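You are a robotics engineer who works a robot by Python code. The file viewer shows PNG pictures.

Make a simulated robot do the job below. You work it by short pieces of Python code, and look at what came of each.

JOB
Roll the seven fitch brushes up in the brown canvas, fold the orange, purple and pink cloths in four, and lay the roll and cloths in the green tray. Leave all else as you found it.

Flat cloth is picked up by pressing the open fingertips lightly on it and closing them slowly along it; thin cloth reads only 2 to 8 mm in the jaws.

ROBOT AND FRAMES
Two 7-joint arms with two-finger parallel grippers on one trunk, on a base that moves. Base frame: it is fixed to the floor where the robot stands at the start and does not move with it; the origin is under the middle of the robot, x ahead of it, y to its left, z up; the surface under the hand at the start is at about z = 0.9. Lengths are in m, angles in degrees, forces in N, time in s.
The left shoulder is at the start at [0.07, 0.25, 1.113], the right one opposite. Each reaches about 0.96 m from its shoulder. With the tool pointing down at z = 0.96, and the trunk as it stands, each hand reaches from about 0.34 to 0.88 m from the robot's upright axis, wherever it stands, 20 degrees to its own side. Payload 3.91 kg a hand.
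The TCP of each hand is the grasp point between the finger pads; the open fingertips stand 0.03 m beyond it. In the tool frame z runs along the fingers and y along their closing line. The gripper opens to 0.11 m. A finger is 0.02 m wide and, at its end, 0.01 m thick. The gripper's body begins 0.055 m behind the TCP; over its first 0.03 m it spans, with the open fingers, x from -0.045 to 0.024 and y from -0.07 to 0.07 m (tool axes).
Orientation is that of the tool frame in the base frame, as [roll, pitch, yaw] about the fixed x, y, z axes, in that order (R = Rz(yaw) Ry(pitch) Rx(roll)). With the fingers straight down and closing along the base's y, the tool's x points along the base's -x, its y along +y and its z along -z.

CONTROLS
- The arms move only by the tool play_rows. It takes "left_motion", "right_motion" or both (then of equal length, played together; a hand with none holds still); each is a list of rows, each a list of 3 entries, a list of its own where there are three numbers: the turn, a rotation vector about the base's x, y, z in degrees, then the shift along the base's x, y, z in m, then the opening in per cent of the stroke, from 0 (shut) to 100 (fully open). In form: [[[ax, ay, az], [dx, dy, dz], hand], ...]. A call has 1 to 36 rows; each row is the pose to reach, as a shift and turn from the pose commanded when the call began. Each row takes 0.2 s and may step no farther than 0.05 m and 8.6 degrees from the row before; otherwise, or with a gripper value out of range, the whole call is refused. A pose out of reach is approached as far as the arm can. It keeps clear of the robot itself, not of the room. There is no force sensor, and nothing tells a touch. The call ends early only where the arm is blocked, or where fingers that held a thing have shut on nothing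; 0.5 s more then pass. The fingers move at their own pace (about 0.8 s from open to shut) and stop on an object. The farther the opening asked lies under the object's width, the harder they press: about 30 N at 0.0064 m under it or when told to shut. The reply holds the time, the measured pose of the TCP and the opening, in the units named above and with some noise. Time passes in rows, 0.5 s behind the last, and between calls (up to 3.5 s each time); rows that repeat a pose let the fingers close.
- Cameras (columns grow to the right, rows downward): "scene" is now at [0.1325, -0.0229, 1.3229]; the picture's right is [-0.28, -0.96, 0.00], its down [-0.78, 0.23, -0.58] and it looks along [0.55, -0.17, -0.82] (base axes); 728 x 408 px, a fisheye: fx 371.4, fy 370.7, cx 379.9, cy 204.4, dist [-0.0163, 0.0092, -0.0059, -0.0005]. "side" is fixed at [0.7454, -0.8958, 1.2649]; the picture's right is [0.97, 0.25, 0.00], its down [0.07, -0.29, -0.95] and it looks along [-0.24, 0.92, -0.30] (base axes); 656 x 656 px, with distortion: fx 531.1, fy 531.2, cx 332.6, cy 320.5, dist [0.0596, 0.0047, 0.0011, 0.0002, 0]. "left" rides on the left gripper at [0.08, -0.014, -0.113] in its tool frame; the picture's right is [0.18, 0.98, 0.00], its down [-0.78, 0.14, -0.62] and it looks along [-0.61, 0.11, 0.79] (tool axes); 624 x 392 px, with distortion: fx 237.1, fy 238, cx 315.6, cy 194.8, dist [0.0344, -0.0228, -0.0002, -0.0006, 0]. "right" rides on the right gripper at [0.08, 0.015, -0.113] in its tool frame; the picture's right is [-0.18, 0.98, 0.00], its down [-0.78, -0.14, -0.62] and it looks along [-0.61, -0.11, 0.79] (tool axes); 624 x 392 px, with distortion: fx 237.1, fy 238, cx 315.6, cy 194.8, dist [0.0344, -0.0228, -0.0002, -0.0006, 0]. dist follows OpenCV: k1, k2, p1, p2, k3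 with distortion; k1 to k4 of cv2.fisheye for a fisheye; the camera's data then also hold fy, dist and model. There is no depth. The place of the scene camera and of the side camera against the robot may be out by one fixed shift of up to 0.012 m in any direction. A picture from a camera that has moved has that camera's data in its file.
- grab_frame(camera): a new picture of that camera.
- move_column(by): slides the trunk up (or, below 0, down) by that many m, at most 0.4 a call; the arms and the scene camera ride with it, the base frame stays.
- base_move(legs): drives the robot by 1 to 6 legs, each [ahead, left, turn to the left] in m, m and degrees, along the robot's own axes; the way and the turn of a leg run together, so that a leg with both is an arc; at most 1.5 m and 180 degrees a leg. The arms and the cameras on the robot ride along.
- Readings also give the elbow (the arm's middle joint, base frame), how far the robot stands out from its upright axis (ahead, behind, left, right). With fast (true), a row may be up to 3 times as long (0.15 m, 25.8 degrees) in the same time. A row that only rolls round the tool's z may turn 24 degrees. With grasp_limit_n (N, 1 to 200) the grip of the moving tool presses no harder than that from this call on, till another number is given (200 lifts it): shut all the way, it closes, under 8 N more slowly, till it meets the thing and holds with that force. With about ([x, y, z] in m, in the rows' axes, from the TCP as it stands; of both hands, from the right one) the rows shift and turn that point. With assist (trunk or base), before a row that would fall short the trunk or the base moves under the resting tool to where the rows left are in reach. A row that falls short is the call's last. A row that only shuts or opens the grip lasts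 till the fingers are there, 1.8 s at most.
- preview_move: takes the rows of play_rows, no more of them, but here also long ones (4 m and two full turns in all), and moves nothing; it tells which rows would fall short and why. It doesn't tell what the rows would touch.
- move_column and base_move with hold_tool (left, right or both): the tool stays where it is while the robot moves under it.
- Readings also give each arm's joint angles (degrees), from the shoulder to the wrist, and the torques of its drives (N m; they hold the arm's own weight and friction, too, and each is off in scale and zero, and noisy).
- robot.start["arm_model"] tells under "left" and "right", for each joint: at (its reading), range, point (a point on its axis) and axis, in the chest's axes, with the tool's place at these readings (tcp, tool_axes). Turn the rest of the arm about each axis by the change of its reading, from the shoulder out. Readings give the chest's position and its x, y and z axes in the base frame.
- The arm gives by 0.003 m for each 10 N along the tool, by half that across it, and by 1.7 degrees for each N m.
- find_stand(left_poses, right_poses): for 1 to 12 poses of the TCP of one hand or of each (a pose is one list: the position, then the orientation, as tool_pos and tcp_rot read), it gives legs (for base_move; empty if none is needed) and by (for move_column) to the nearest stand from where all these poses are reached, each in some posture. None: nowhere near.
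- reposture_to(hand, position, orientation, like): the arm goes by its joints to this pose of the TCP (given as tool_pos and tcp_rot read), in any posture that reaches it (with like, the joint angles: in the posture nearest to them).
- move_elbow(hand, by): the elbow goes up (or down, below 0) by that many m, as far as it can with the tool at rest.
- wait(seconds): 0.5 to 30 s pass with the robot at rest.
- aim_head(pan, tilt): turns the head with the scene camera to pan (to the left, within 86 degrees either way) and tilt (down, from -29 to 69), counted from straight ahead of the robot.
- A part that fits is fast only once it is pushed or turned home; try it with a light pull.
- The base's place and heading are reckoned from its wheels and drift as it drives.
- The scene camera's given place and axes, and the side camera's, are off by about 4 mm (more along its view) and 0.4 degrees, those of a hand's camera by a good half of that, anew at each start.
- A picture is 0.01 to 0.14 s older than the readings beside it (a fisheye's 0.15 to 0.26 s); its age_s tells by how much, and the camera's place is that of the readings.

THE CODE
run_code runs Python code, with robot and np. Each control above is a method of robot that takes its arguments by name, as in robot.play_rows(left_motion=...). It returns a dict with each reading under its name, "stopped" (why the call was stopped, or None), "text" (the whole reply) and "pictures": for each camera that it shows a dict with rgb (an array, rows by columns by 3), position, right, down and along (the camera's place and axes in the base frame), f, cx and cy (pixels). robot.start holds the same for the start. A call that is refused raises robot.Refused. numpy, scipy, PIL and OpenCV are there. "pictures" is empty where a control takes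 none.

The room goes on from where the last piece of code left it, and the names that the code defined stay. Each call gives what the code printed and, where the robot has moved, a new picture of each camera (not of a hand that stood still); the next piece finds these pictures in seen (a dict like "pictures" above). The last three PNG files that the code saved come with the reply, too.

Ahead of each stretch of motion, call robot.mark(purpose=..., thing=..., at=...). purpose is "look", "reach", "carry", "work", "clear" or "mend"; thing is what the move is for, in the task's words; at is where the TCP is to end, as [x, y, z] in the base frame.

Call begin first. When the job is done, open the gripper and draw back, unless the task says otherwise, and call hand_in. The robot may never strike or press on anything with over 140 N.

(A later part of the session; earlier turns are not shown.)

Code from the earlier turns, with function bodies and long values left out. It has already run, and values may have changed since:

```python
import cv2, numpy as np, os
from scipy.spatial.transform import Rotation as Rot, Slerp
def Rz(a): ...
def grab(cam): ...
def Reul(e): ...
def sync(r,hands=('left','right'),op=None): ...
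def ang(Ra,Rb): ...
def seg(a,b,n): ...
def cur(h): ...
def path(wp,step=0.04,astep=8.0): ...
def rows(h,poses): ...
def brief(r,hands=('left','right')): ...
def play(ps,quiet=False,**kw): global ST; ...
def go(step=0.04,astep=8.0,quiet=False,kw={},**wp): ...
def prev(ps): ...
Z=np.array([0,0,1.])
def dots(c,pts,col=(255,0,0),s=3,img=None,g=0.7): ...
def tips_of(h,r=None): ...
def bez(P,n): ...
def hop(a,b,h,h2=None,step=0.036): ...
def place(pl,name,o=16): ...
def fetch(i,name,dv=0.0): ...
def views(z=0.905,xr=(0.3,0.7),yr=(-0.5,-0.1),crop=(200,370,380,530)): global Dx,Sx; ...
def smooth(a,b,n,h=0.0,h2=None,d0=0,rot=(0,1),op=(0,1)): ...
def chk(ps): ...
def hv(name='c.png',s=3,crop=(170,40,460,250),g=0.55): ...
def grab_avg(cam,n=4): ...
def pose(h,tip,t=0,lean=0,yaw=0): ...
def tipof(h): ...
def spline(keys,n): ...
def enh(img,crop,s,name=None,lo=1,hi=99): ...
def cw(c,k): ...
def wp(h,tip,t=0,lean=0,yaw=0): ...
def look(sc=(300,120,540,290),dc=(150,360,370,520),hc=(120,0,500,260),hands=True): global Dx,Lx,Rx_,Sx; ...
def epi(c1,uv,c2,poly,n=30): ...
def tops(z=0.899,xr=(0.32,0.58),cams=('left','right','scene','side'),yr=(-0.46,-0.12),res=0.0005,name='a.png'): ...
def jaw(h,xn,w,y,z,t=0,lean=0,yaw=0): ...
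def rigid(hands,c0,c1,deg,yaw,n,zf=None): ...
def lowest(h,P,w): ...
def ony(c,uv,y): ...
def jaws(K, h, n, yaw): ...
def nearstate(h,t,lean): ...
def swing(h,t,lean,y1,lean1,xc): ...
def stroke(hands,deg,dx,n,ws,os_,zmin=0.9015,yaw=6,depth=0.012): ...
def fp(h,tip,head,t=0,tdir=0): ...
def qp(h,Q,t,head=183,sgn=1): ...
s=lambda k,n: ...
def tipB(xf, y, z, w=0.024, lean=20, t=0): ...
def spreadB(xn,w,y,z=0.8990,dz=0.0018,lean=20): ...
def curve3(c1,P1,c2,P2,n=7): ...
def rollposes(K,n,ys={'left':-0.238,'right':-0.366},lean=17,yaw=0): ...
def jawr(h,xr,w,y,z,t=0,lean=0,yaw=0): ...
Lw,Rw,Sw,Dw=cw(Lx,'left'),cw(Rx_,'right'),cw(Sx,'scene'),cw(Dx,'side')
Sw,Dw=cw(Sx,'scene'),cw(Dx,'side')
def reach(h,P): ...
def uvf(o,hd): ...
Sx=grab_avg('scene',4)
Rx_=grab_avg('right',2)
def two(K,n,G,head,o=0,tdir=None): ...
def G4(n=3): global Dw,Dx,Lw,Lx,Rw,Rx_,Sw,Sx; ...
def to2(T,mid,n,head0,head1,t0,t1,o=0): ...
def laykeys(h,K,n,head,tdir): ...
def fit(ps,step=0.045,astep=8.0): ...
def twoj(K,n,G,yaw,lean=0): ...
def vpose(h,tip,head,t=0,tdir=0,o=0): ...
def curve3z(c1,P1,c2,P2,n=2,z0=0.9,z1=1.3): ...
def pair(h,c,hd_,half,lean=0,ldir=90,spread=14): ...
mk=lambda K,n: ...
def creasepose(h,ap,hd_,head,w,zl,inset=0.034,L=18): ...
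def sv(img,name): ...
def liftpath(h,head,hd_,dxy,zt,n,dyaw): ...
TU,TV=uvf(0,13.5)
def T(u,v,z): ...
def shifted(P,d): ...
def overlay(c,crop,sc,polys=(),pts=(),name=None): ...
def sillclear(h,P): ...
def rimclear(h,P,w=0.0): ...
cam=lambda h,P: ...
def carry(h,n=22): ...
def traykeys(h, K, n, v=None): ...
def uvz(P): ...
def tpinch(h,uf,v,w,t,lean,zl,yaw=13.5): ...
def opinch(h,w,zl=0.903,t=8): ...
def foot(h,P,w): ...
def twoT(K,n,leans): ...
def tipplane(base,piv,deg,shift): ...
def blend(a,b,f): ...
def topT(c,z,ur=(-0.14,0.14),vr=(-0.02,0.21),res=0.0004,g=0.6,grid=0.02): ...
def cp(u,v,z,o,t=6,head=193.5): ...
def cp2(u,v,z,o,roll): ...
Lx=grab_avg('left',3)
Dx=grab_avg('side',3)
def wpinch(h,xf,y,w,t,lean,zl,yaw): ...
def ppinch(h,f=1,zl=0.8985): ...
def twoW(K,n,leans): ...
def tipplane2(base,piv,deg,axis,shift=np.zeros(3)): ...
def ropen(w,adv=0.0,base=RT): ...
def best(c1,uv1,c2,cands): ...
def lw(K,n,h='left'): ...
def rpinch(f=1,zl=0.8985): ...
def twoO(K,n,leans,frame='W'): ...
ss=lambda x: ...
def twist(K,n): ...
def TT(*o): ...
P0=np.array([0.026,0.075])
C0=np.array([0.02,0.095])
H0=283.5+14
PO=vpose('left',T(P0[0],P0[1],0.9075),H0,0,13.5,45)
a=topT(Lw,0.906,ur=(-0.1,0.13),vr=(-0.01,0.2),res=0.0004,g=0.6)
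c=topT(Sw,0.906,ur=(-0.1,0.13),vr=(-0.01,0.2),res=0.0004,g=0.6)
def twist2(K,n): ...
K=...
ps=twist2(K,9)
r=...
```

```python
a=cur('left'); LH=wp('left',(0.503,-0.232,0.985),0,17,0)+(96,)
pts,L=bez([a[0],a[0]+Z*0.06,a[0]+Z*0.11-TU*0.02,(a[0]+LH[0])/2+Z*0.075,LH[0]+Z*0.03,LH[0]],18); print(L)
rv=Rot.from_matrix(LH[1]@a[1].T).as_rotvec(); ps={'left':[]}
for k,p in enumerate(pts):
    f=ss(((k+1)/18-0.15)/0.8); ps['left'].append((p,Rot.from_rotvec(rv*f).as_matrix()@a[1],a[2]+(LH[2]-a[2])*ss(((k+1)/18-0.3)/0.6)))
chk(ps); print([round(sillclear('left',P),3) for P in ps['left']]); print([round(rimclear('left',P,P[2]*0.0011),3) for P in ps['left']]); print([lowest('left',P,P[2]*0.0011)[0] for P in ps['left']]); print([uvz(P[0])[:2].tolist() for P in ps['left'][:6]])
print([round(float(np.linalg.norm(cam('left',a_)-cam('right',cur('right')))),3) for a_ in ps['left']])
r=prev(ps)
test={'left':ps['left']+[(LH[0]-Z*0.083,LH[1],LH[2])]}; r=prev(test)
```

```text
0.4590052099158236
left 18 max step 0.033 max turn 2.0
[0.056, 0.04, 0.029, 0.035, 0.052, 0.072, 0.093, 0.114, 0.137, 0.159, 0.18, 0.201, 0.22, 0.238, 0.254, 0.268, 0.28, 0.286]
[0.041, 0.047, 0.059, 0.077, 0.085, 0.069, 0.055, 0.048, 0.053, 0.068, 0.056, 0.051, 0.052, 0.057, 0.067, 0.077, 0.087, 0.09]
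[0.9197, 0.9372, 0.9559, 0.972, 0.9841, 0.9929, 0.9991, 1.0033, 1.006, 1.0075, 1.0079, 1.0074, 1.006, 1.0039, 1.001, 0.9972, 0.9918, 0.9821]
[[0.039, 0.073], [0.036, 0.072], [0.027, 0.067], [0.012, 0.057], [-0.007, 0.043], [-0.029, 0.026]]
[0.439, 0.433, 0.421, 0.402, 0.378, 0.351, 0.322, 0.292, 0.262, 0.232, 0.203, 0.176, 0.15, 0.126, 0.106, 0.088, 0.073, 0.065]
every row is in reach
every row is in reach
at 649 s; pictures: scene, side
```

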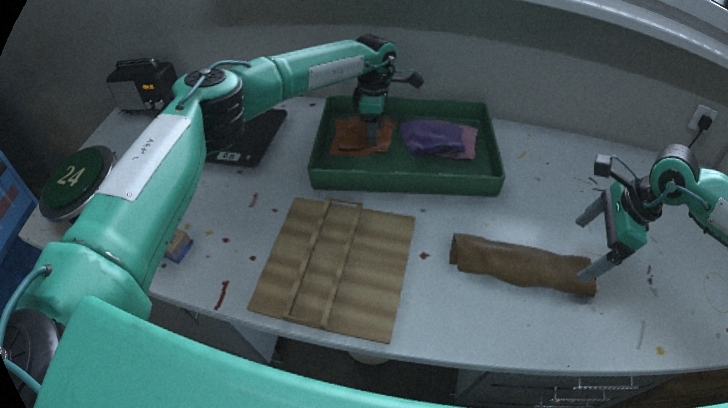

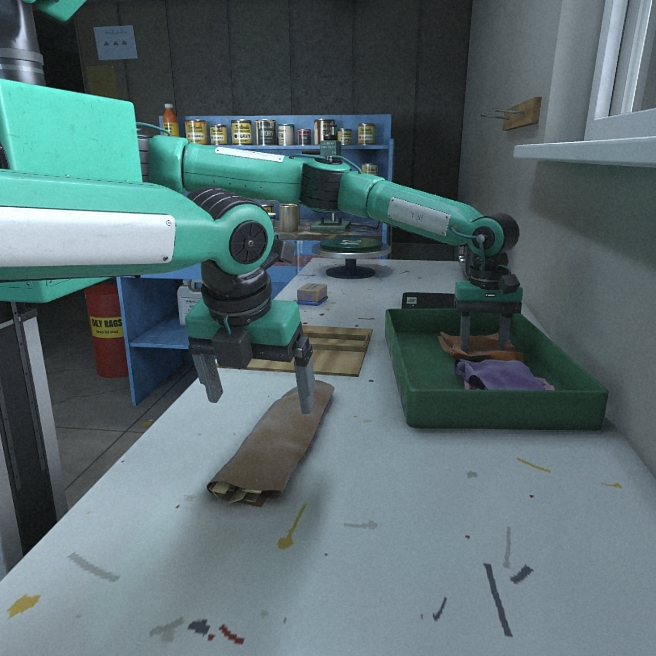

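```python
robot.mark(purpose='reach',thing='roll of brown canvas',at=list(map(float,LH[0])))
r=play(ps)
G4(6); sv(enh(Dx['rgb'],(400,280,620,440),5),'D.png'); sv(enh(Sx['rgb'],(300,70,520,200),5),'S.png')
tops(0.912,xr=(0.42,0.60),cams=('left','right'),yr=(-0.48,-0.10),res=0.0005,name='a.png')
```

```text
left [ 0.503  -0.2229  1.0132] [179.8, -16.8, -89.7] open 0.1043 err [ 0.      0.0003 -0.0005] aerr 0.4 q [87.4, 10.9, -95.2, 97.6, -90.6, 68.1, -9.5] tq [24.23, -0.65, 8.75, 0.96, -0.06, -0.39, 0.05]
at 653 s; pictures: scene, left, side, D.png, S.png, a.png
```

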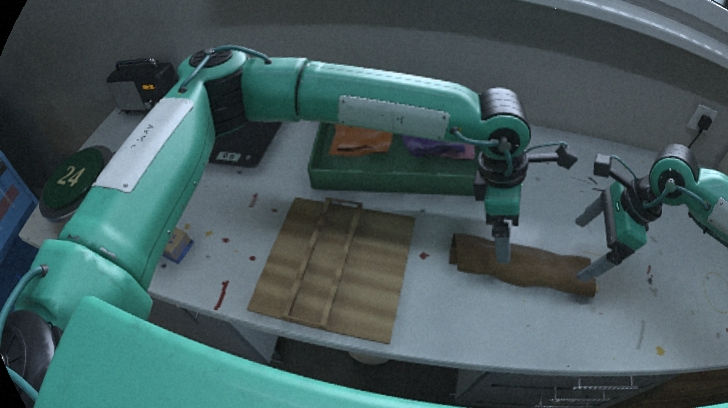

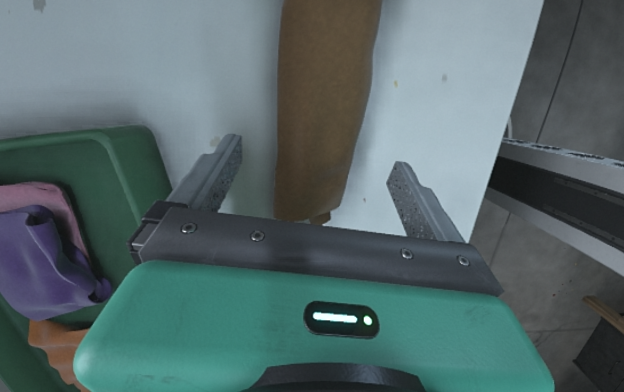

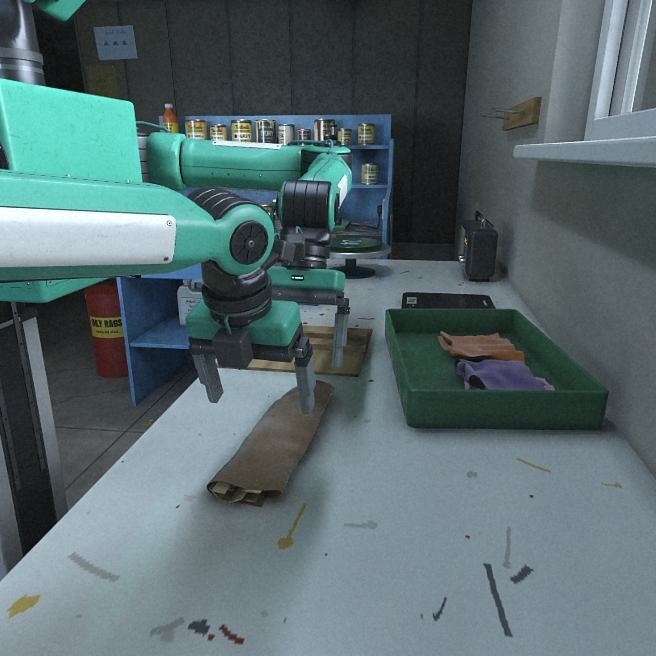

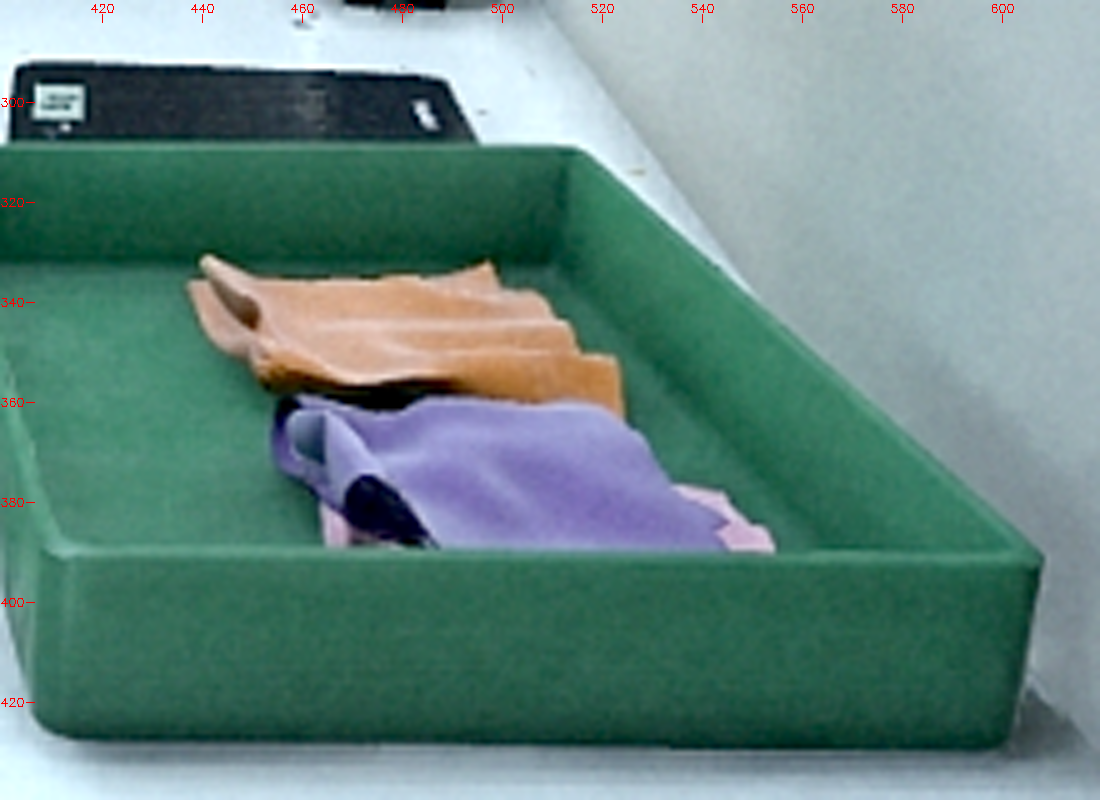

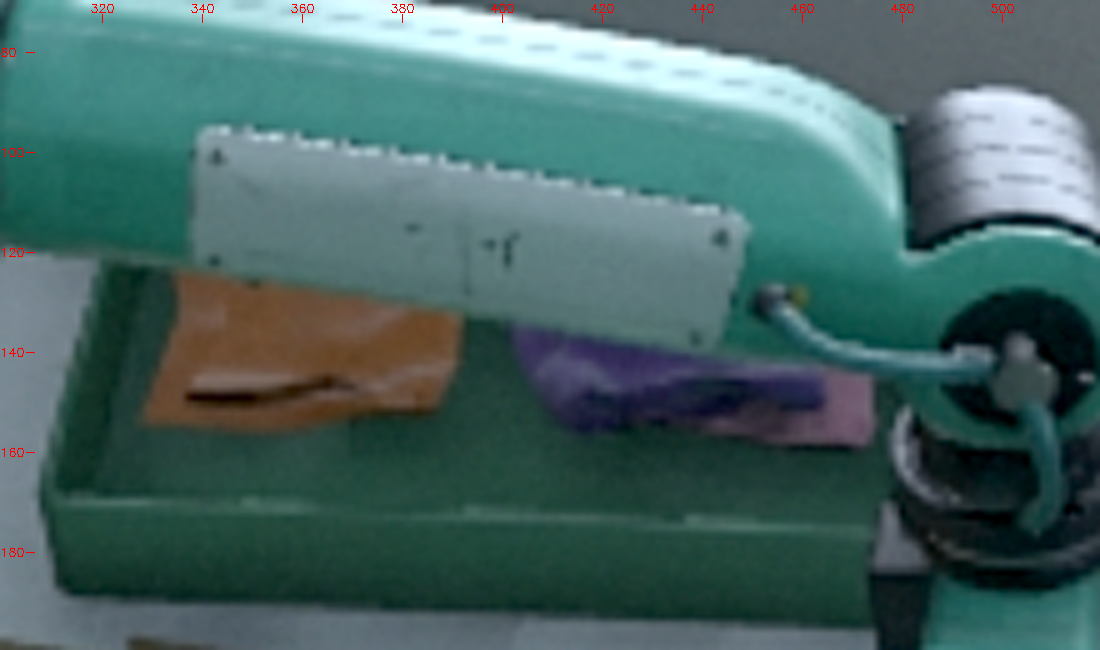

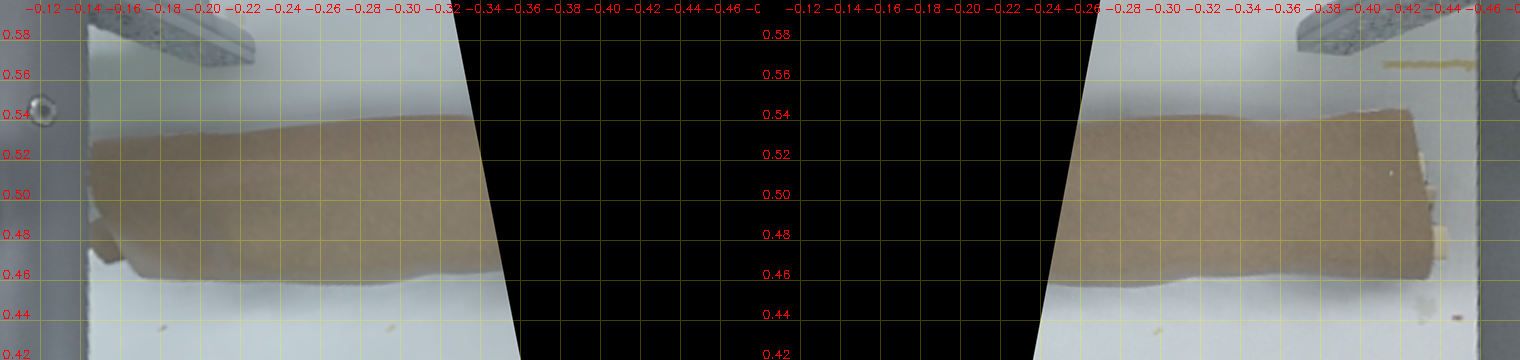

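```python
GP={'left':np.array([0.497,-0.232,0.9024]),'right':np.array([0.500,-0.367,0.9028])}
ps={}
for h in GP:
    a=cur(h); P=wp(h,GP[h],0,17,0)+(92,); Ph=(P[0]+Z*0.03,P[1],P[2]); ps[h]=[blend(a,Ph,f) for f in (0.25,0.65,1.0)]+[blend(Ph,P,f) for f in (0.4,0.72,0.92,1.0)]
    print(h,lowest(h,P,0.1))
r=prev(ps)
if 'every row' in r['text']:
    robot.mark(purpose='reach',thing='roll of brown canvas',at=list(map(float,ps['left'][-1][0])))
    r=play(ps)
    G4(3); sv(enh(Dx['rgb'],(160,340,380,530),5),'D.png'); sv(enh(Sx['rgb'],(430,190,650,330),5),'S.png')
```

```text
left [0.8995, 0.9705]
right [0.8999, 0.9709]
every row is in reach
left [ 0.4966 -0.2229  0.9307] [179.9, -17.2, -89.8] open 0.1013 err [-0.0004  0.0003 -0.0004] aerr 0.3 q [80.8, 10.4, -99.9, 95.8, -97.6, 62.5, -9.7] tq [24.54, 0.01, 8.68, 2.59, 0.09, -0.29, -0.02]
right [ 0.5042 -0.3806  0.9342] [-179.9, -17.0, 90.3] open 0.101 err [-0.0008  0.0012  0.0007] aerr 0.3 q [81.5, 64.9, -101.5, 116.9, -92.7, 60.2, -34.0] tq [15.23, 3.39, 9.15, 1.92, 0.34, -0.35, -0.07]
at 656 s; pictures: scene, right, left, side, D.png, S.png
```

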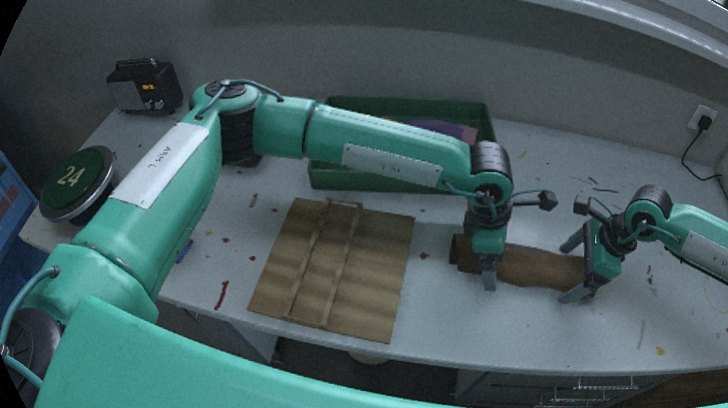

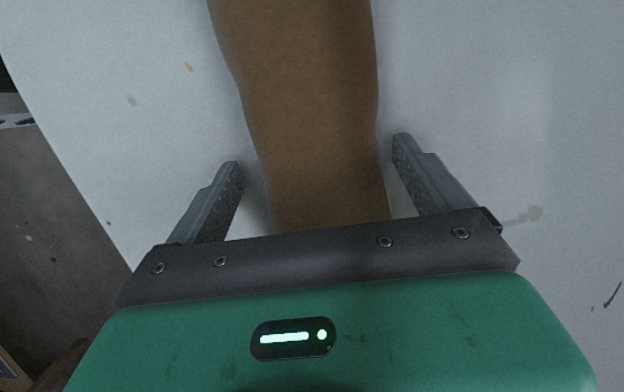

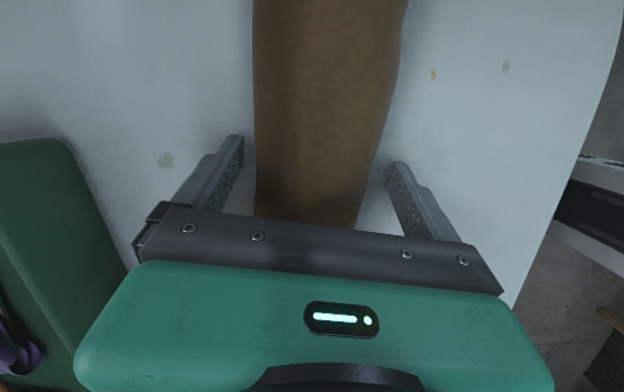

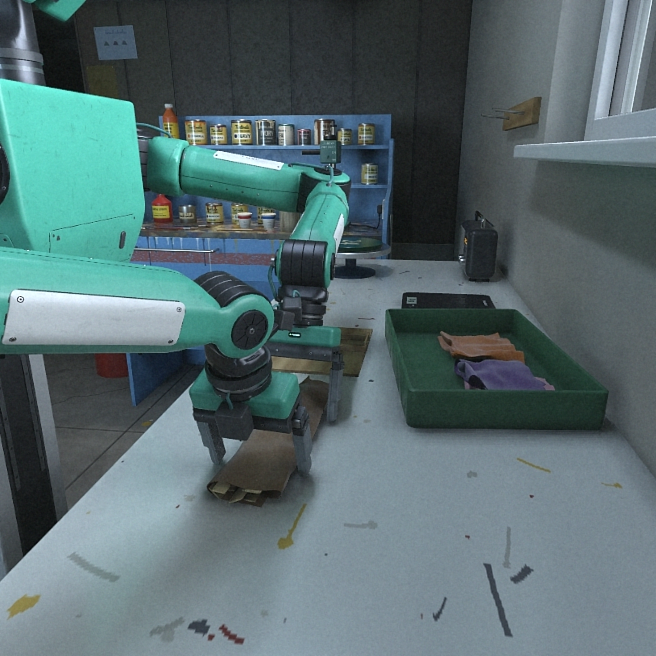

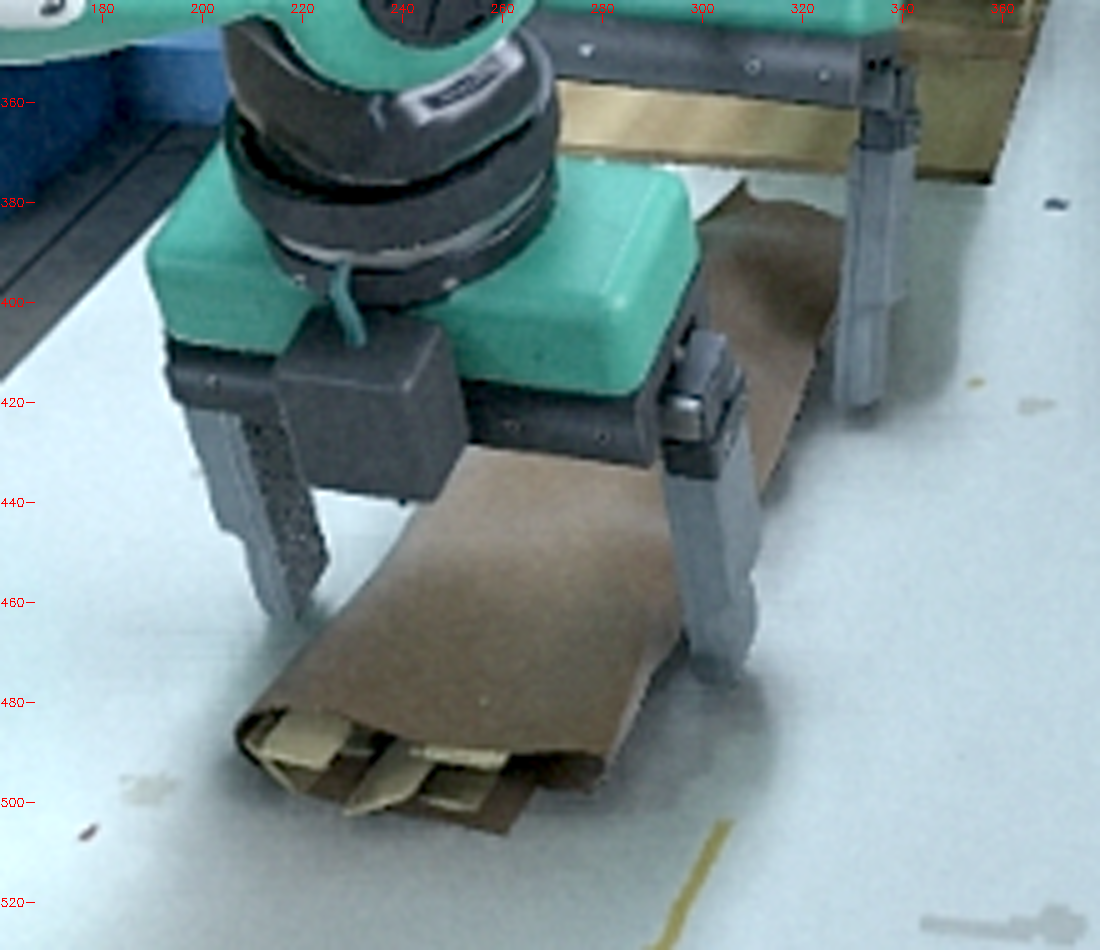

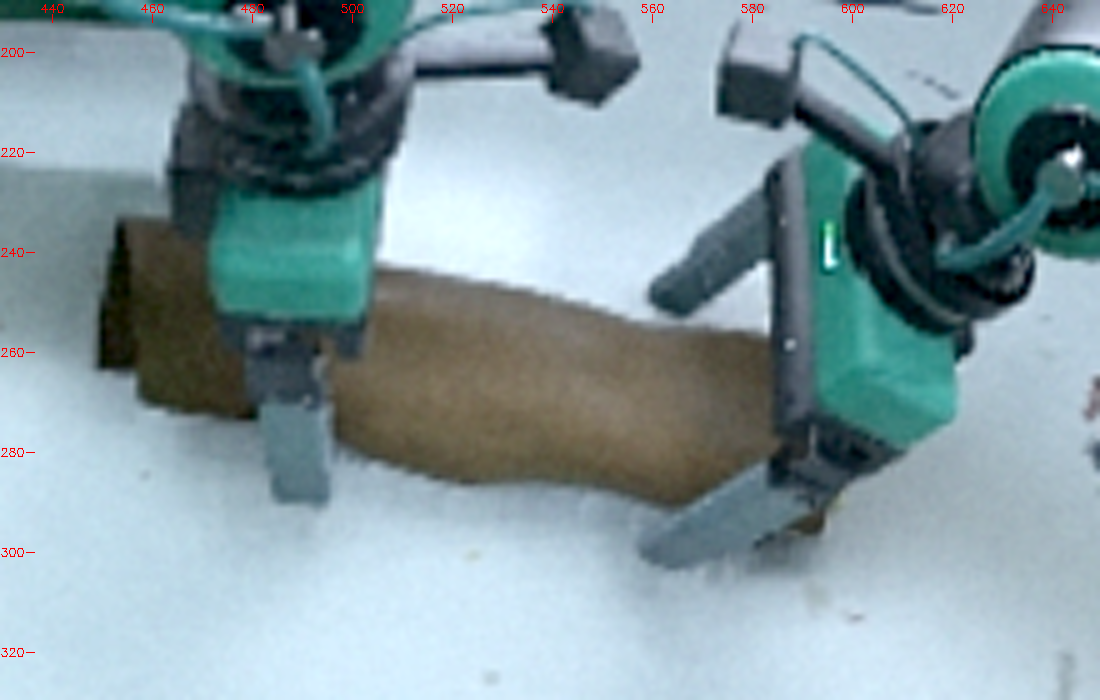

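```python
os_=[82,73,65,57,49,41,33,25,17,9,0,0,0]
ps={h:[wp(h,GP[h]+np.array([-0.003*min(1,(i+1)/5),0,-0.0008]),0,17,0)+(o,) for i,o in enumerate(os_)] for h in GP}
robot.mark(purpose='reach',thing='roll of brown canvas',at=list(map(float,ps['left'][-1][0])))
r=play(ps,grasp_limit_n=14)
G4(3); sv(enh(Dx['rgb'],(160,340,380,530),5),'D.png'); sv(enh(Sx['rgb'],(430,190,650,330),5),'S.png'); sv(np.vstack([enh(Lx['rgb'],(180,0,460,230),3),enh(Rx_['rgb'],(180,0,460,230),3)]),'H.png')
```

```text
left [ 0.495  -0.2234  0.9308] [179.7, -16.9, -90.0] open 0.0285 err [ 0.001  -0.0002  0.0005] aerr 0.3 q [80.8, 10.3, -99.9, 95.8, -97.3, 62.9, -9.9] tq [23.31, -0.63, 7.45, 2.65, 0.04, -0.23, -0.1]
right [ 0.5013 -0.3813  0.934 ] [-180.0, -16.9, 90.3] open 0.0311 err [-0.0007  0.0005  0.0013] aerr 0.3 q [81.2, 65.2, -101.3, 117.4, -93.2, 60.3, -33.6] tq [14.96, 2.21, 9.01, 1.64, 0.28, -0.54, 0.02]
at 662 s; pictures: scene, right, left, side, D.png, S.png, H.png
```

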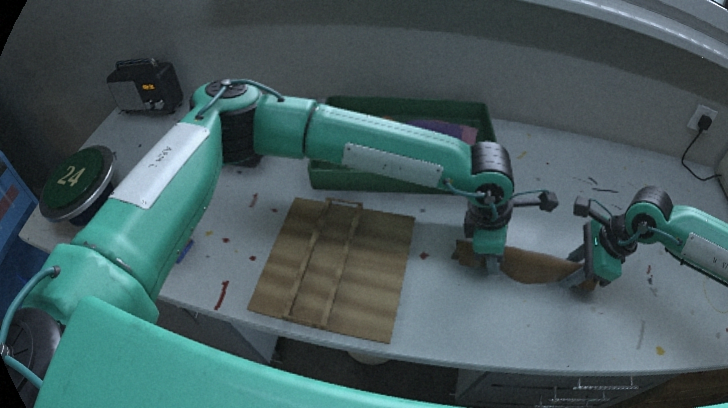

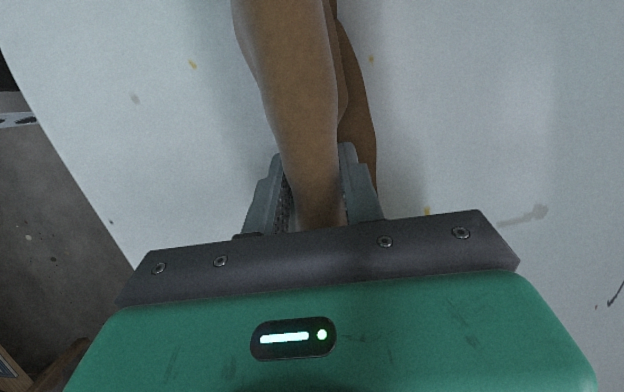

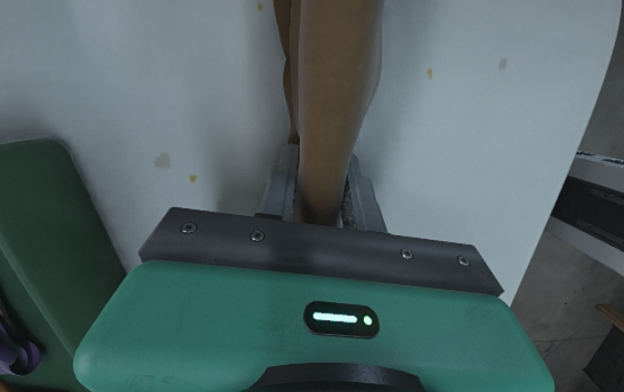

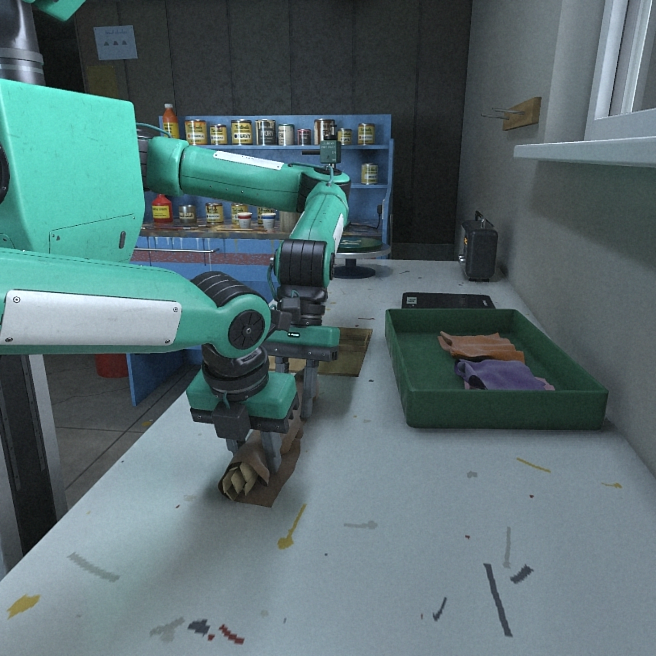

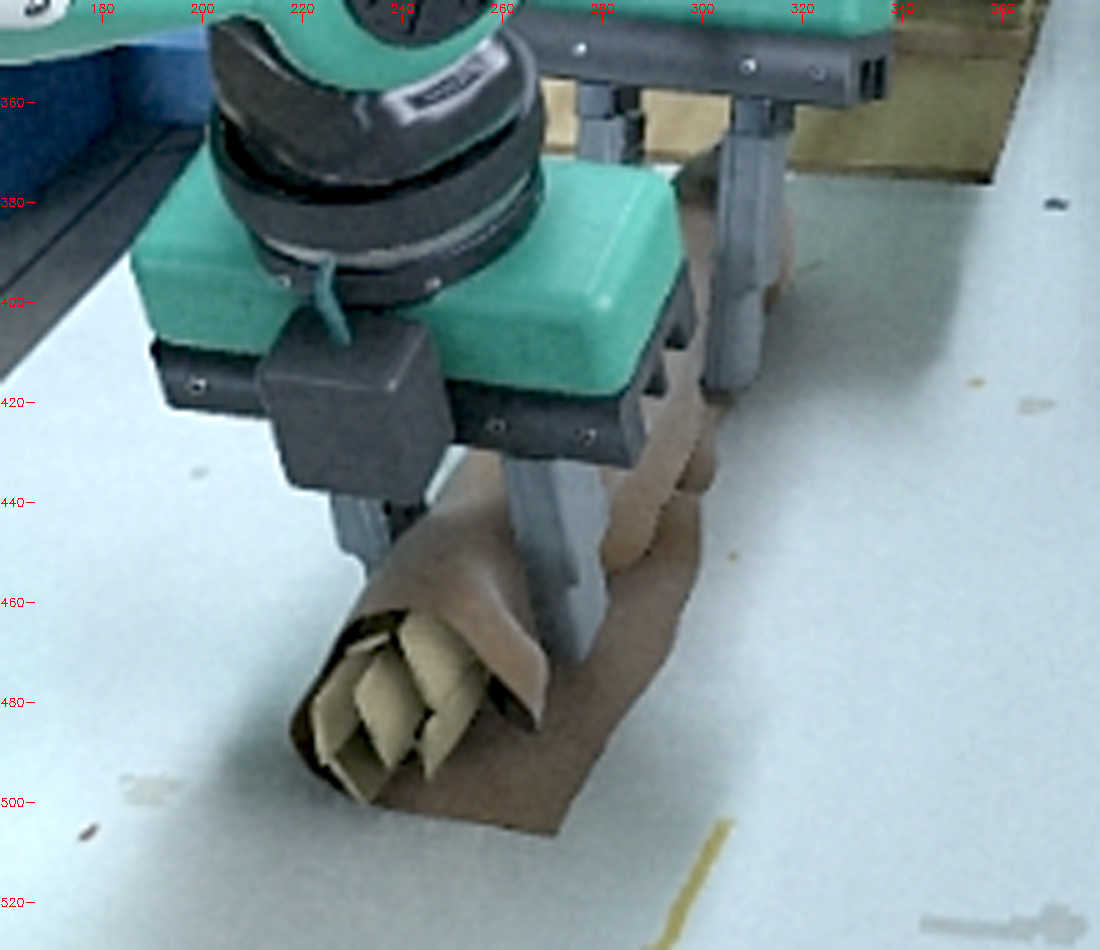

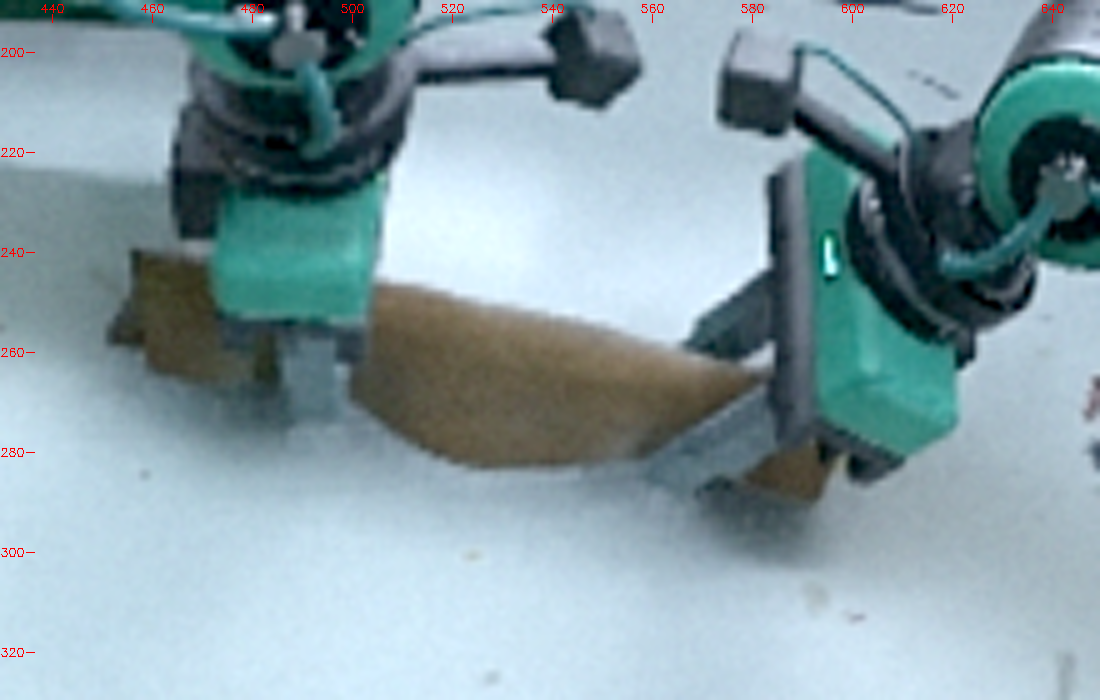

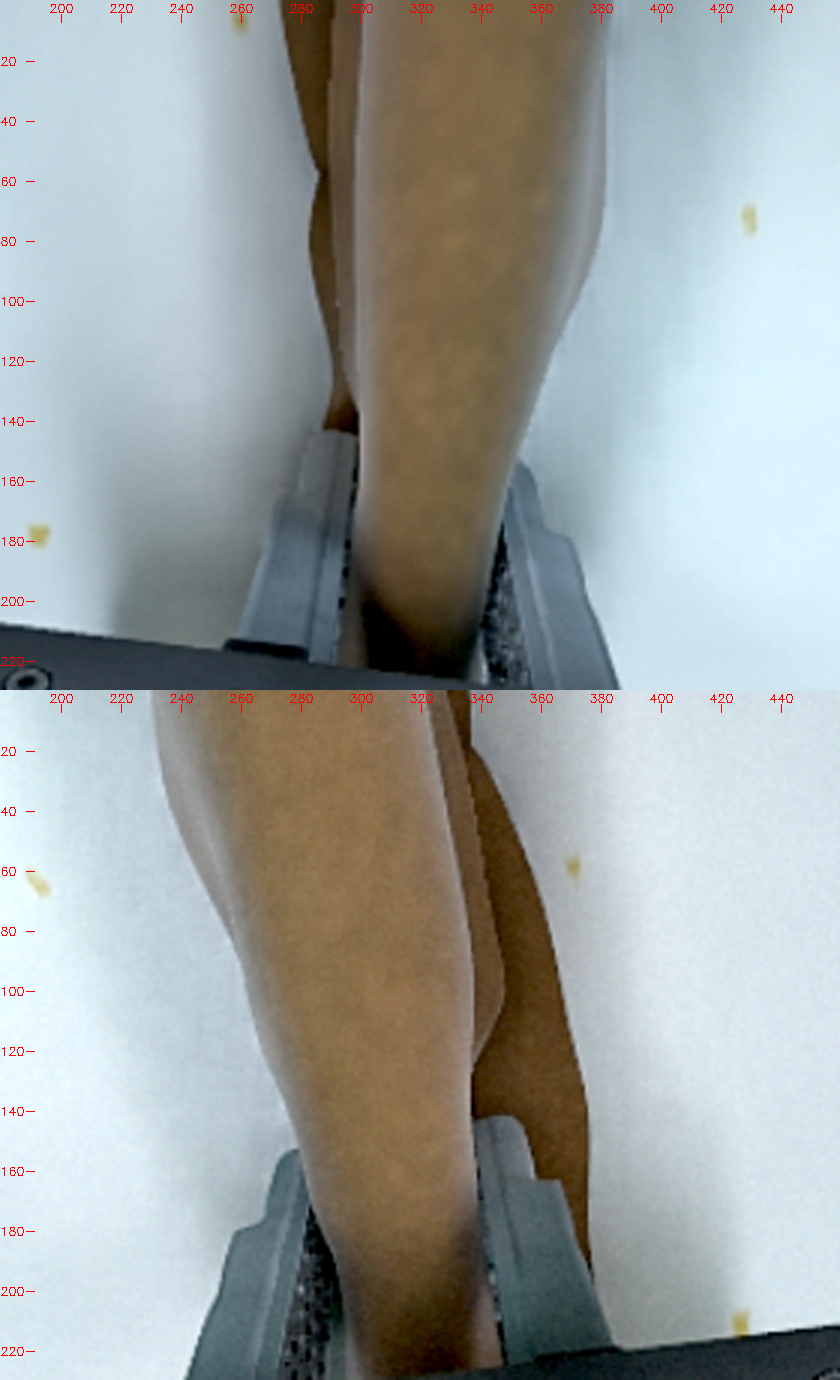

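```python
G0={h:GP[h]+np.array([-0.003,0,-0.0008]) for h in GP}
ps={h:[wp(h,G0[h]+Z*z_,0,17,0)+(0,) for z_ in (0.002,0.006,0.012,0.018,0.023,0.025)] for h in GP}
robot.mark(purpose='carry',thing='roll of brown canvas',at=list(map(float,wp('left',T(-0.08,0.04,0.905),0,17,13.5)[0])))
r=play(ps)
G4(3); sv(enh(Dx['rgb'],(160,340,380,530),5),'D.png'); sv(enh(Sx['rgb'],(430,190,650,330),5),'S.png'); sv(np.vstack([enh(Lx['rgb'],(180,0,460,230),3),enh(Rx_['rgb'],(180,0,460,230),3)]),'H.png')
```

```text
left [ 0.4951 -0.223   0.9554] [180.0, -16.8, -90.0] open 0.0233 err [0.0011 0.0002 0.0001] aerr 0.2 q [82.7, 10.6, -98.5, 97.2, -96.0, 64.5, -8.9] tq [23.83, -1.32, 8.98, 3.1, 0.24, -0.48, 0.0]
right [ 0.5019 -0.3811  0.9583] [-179.8, -17.0, 90.0] open 0.0253 err [-0.0001  0.0007  0.0006] aerr 0.2 q [83.0, 66.0, -99.7, 118.6, -91.0, 62.9, -33.3] tq [15.54, 1.43, 10.28, 0.9, 0.31, -0.74, 0.08]
at 664 s; pictures: scene, right, left, side, D.png, S.png, H.png
```

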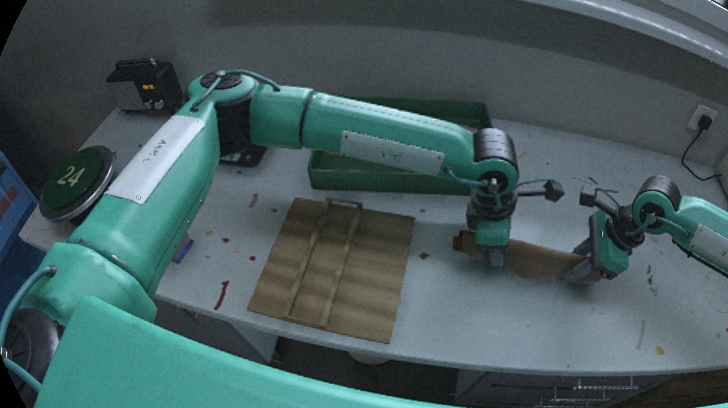

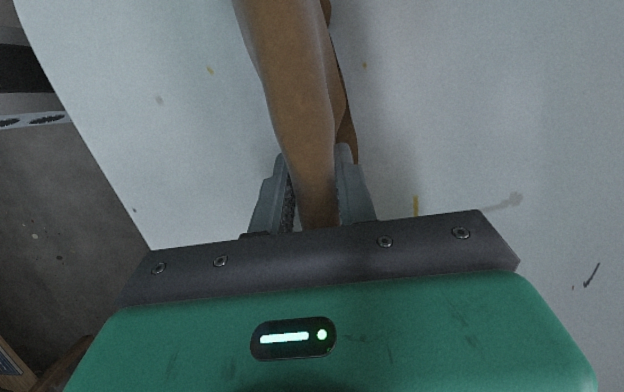

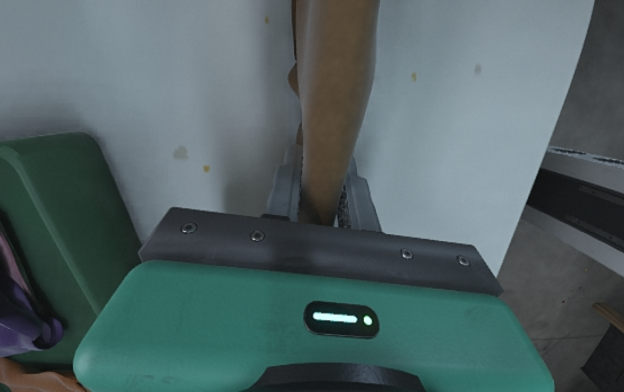

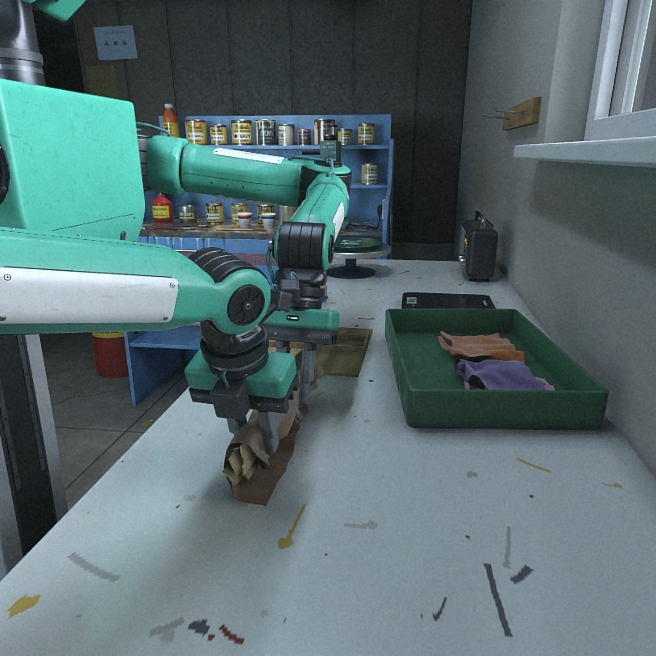

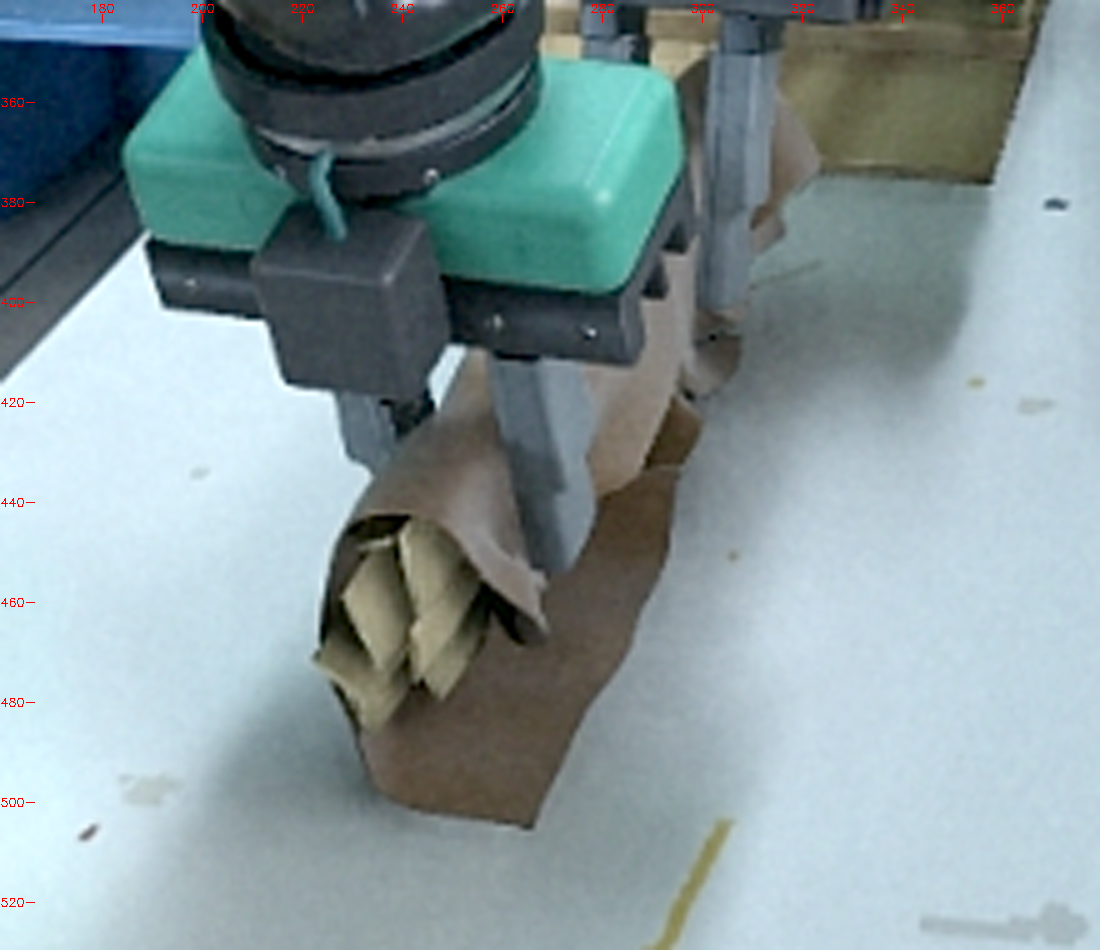

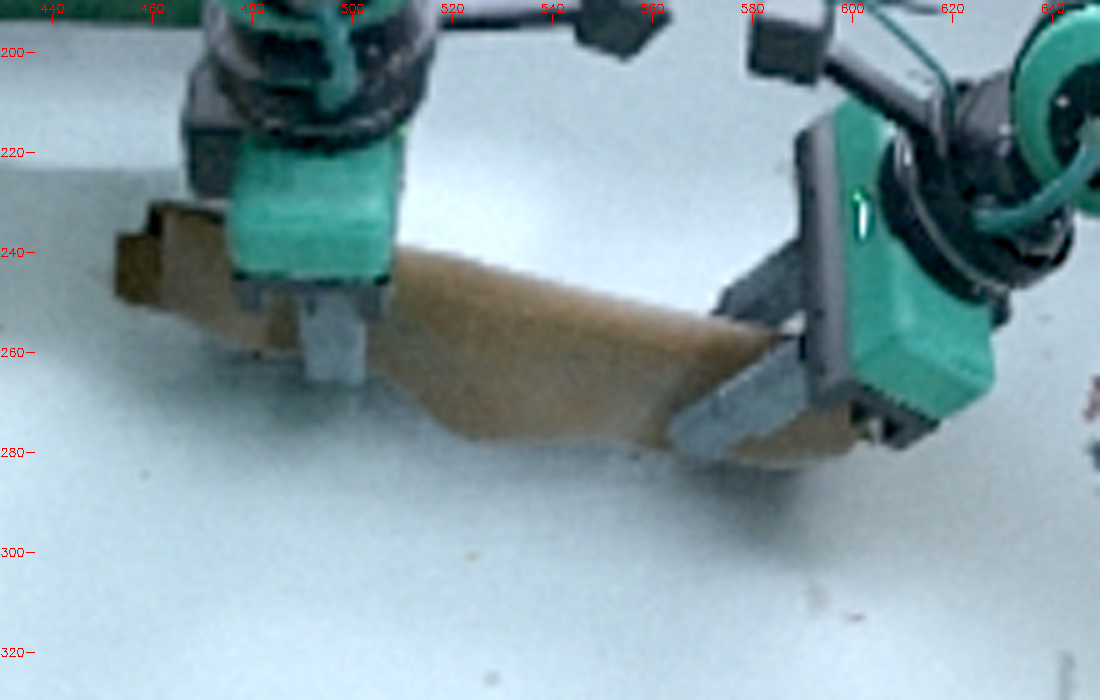

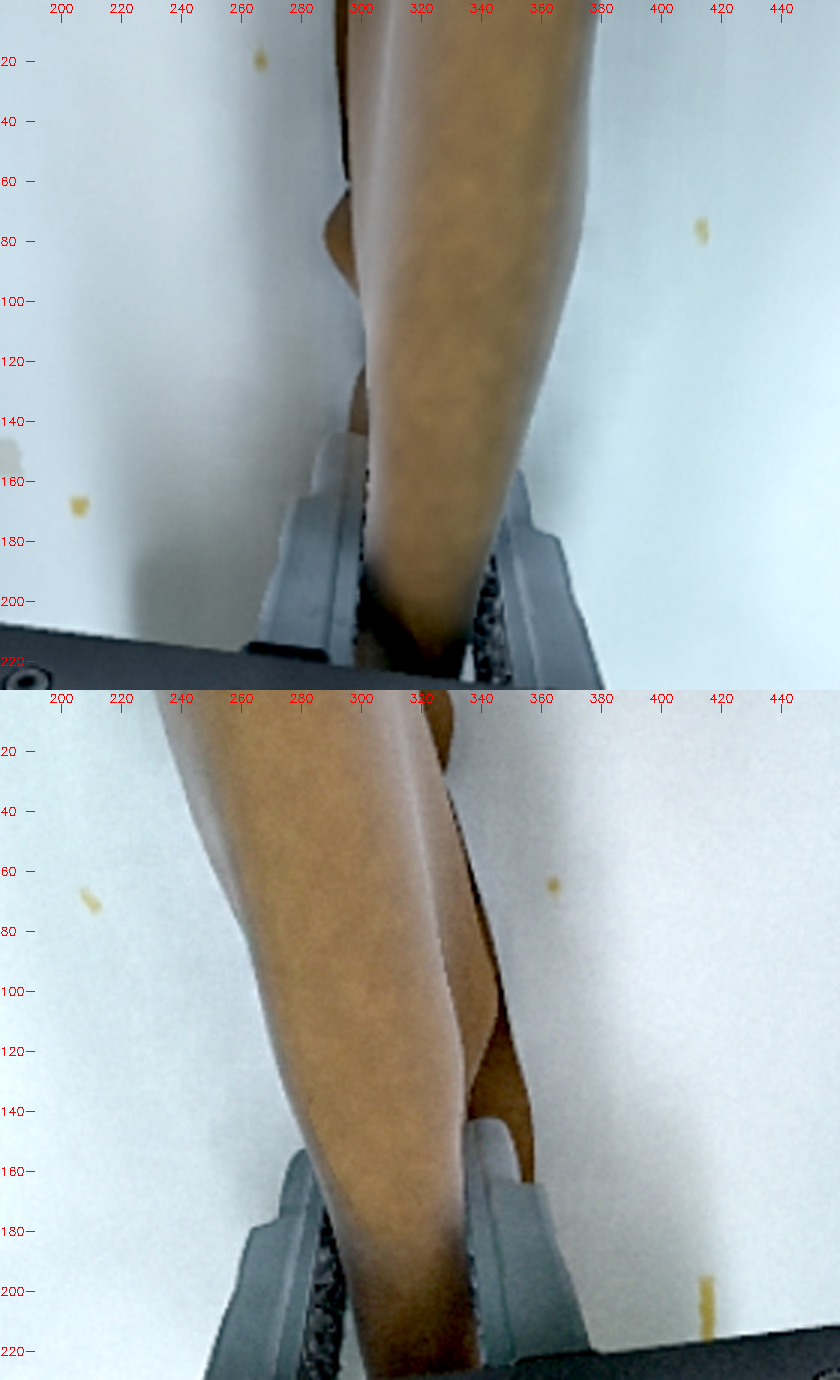

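```python
M0=(G0['left']+G0['right'])/2; OFF={h:G0[h]-M0 for h in G0}; print(M0,OFF)
def rollp(c,yaw,t,o):
    return {h:wp(h,np.array(c)+Rz(yaw)@OFF[h],t,17,yaw)+(o,) for h in OFF}
YE=13.5-np.degrees(np.arctan2(-OFF['left'][0],OFF['left'][1])); print(YE)
c0=M0+Z*0.025; c1=T(-0.05,-0.0075,1.03)
pts,L=bez([c0,c0+Z*0.09,c0+Z*0.15,np.array([*(0.5*c0+0.5*c1)[:2],1.06]),c1+Z*0.025,c1],26); print(L)
# ease in and out
pts=np.array([c0]+list(pts)); sarr=np.r_[0,np.cumsum(np.linalg.norm(np.diff(pts,axis=0),axis=1))]; N=26
ps={'left':[],'right':[]}; cs=[]
for i in range(1,N+1):
    f=0.75*ss(i/N)+0.25*i/N; c=np.array([np.interp(f*sarr[-1],sarr,pts[:,k]) for k in range(3)]); cs.append(c)
    P=rollp(c,YE*ss((f-0.15)/0.8),0,0)
    for h in P: ps[h].append(P[h])
chk(ps); print([(uvz(c).tolist()) for c in cs]); print(min(sillclear(h,P) for h in ps for P in ps[h]))
r=prev(ps)
for t in (0,-4,-7):
  for uc in (-0.08,-0.088):
    P=rollp(T(uc,-0.0075,0.908),YE,t,23); print(t,uc,[round(rimclear(h,P[h],0.025),4) for h in P])
```

```text
[ 0.4955 -0.2995  0.9018] {'left': array([-0.0015,  0.0675, -0.0002]), 'right': array([ 0.0015, -0.0675,  0.0002])}
12.226969979943288
0.4333152374221848
left 26 max step 0.022 max turn 1.2
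right 26 max step 0.024 max turn 1.2
[[-0.305, -0.241, 0.932], [-0.305, -0.241, 0.941], [-0.305, -0.241, 0.951], [-0.304, -0.24, 0.964], [-0.303, -0.239, 0.979], [-0.299, -0.235, 0.995], [-0.293, -0.229, 1.01], [-0.283, -0.22, 1.024], [-0.27, -0.208, 1.035], [-0.255, -0.195, 1.043], [-0.239, -0.18, 1.048], [-0.223, -0.165, 1.052], [-0.206, -0.15, 1.054], [-0.189, -0.135, 1.055], [-0.172, -0.119, 1.056], [-0.156, -0.104, 1.055], [-0.14, -0.09, 1.054], [-0.125, -0.076, 1.053], [-0.111, -0.063, 1.052], [-0.097, -0.051, 1.05], [-0.085, -0.04, 1.047], [-0.074, -0.03, 1.045], [-0.065, -0.021, 1.042], [-0.058, -0.014, 1.039], [-0.053, -0.01, 1.034], [-0.05, -0.007, 1.03]]
0.06894624499204122
every row is in reach
0 -0.08 [0.0141, 0.013]
0 -0.088 [0.0062, 0.0052]
-4 -0.08 [0.0179, 0.0169]
-4 -0.088 [0.0102, 0.0092]
-7 -0.08 [0.0205, 0.0195]
-7 -0.088 [0.0125, 0.0115]
at 664 s; pictures: scene, side
```

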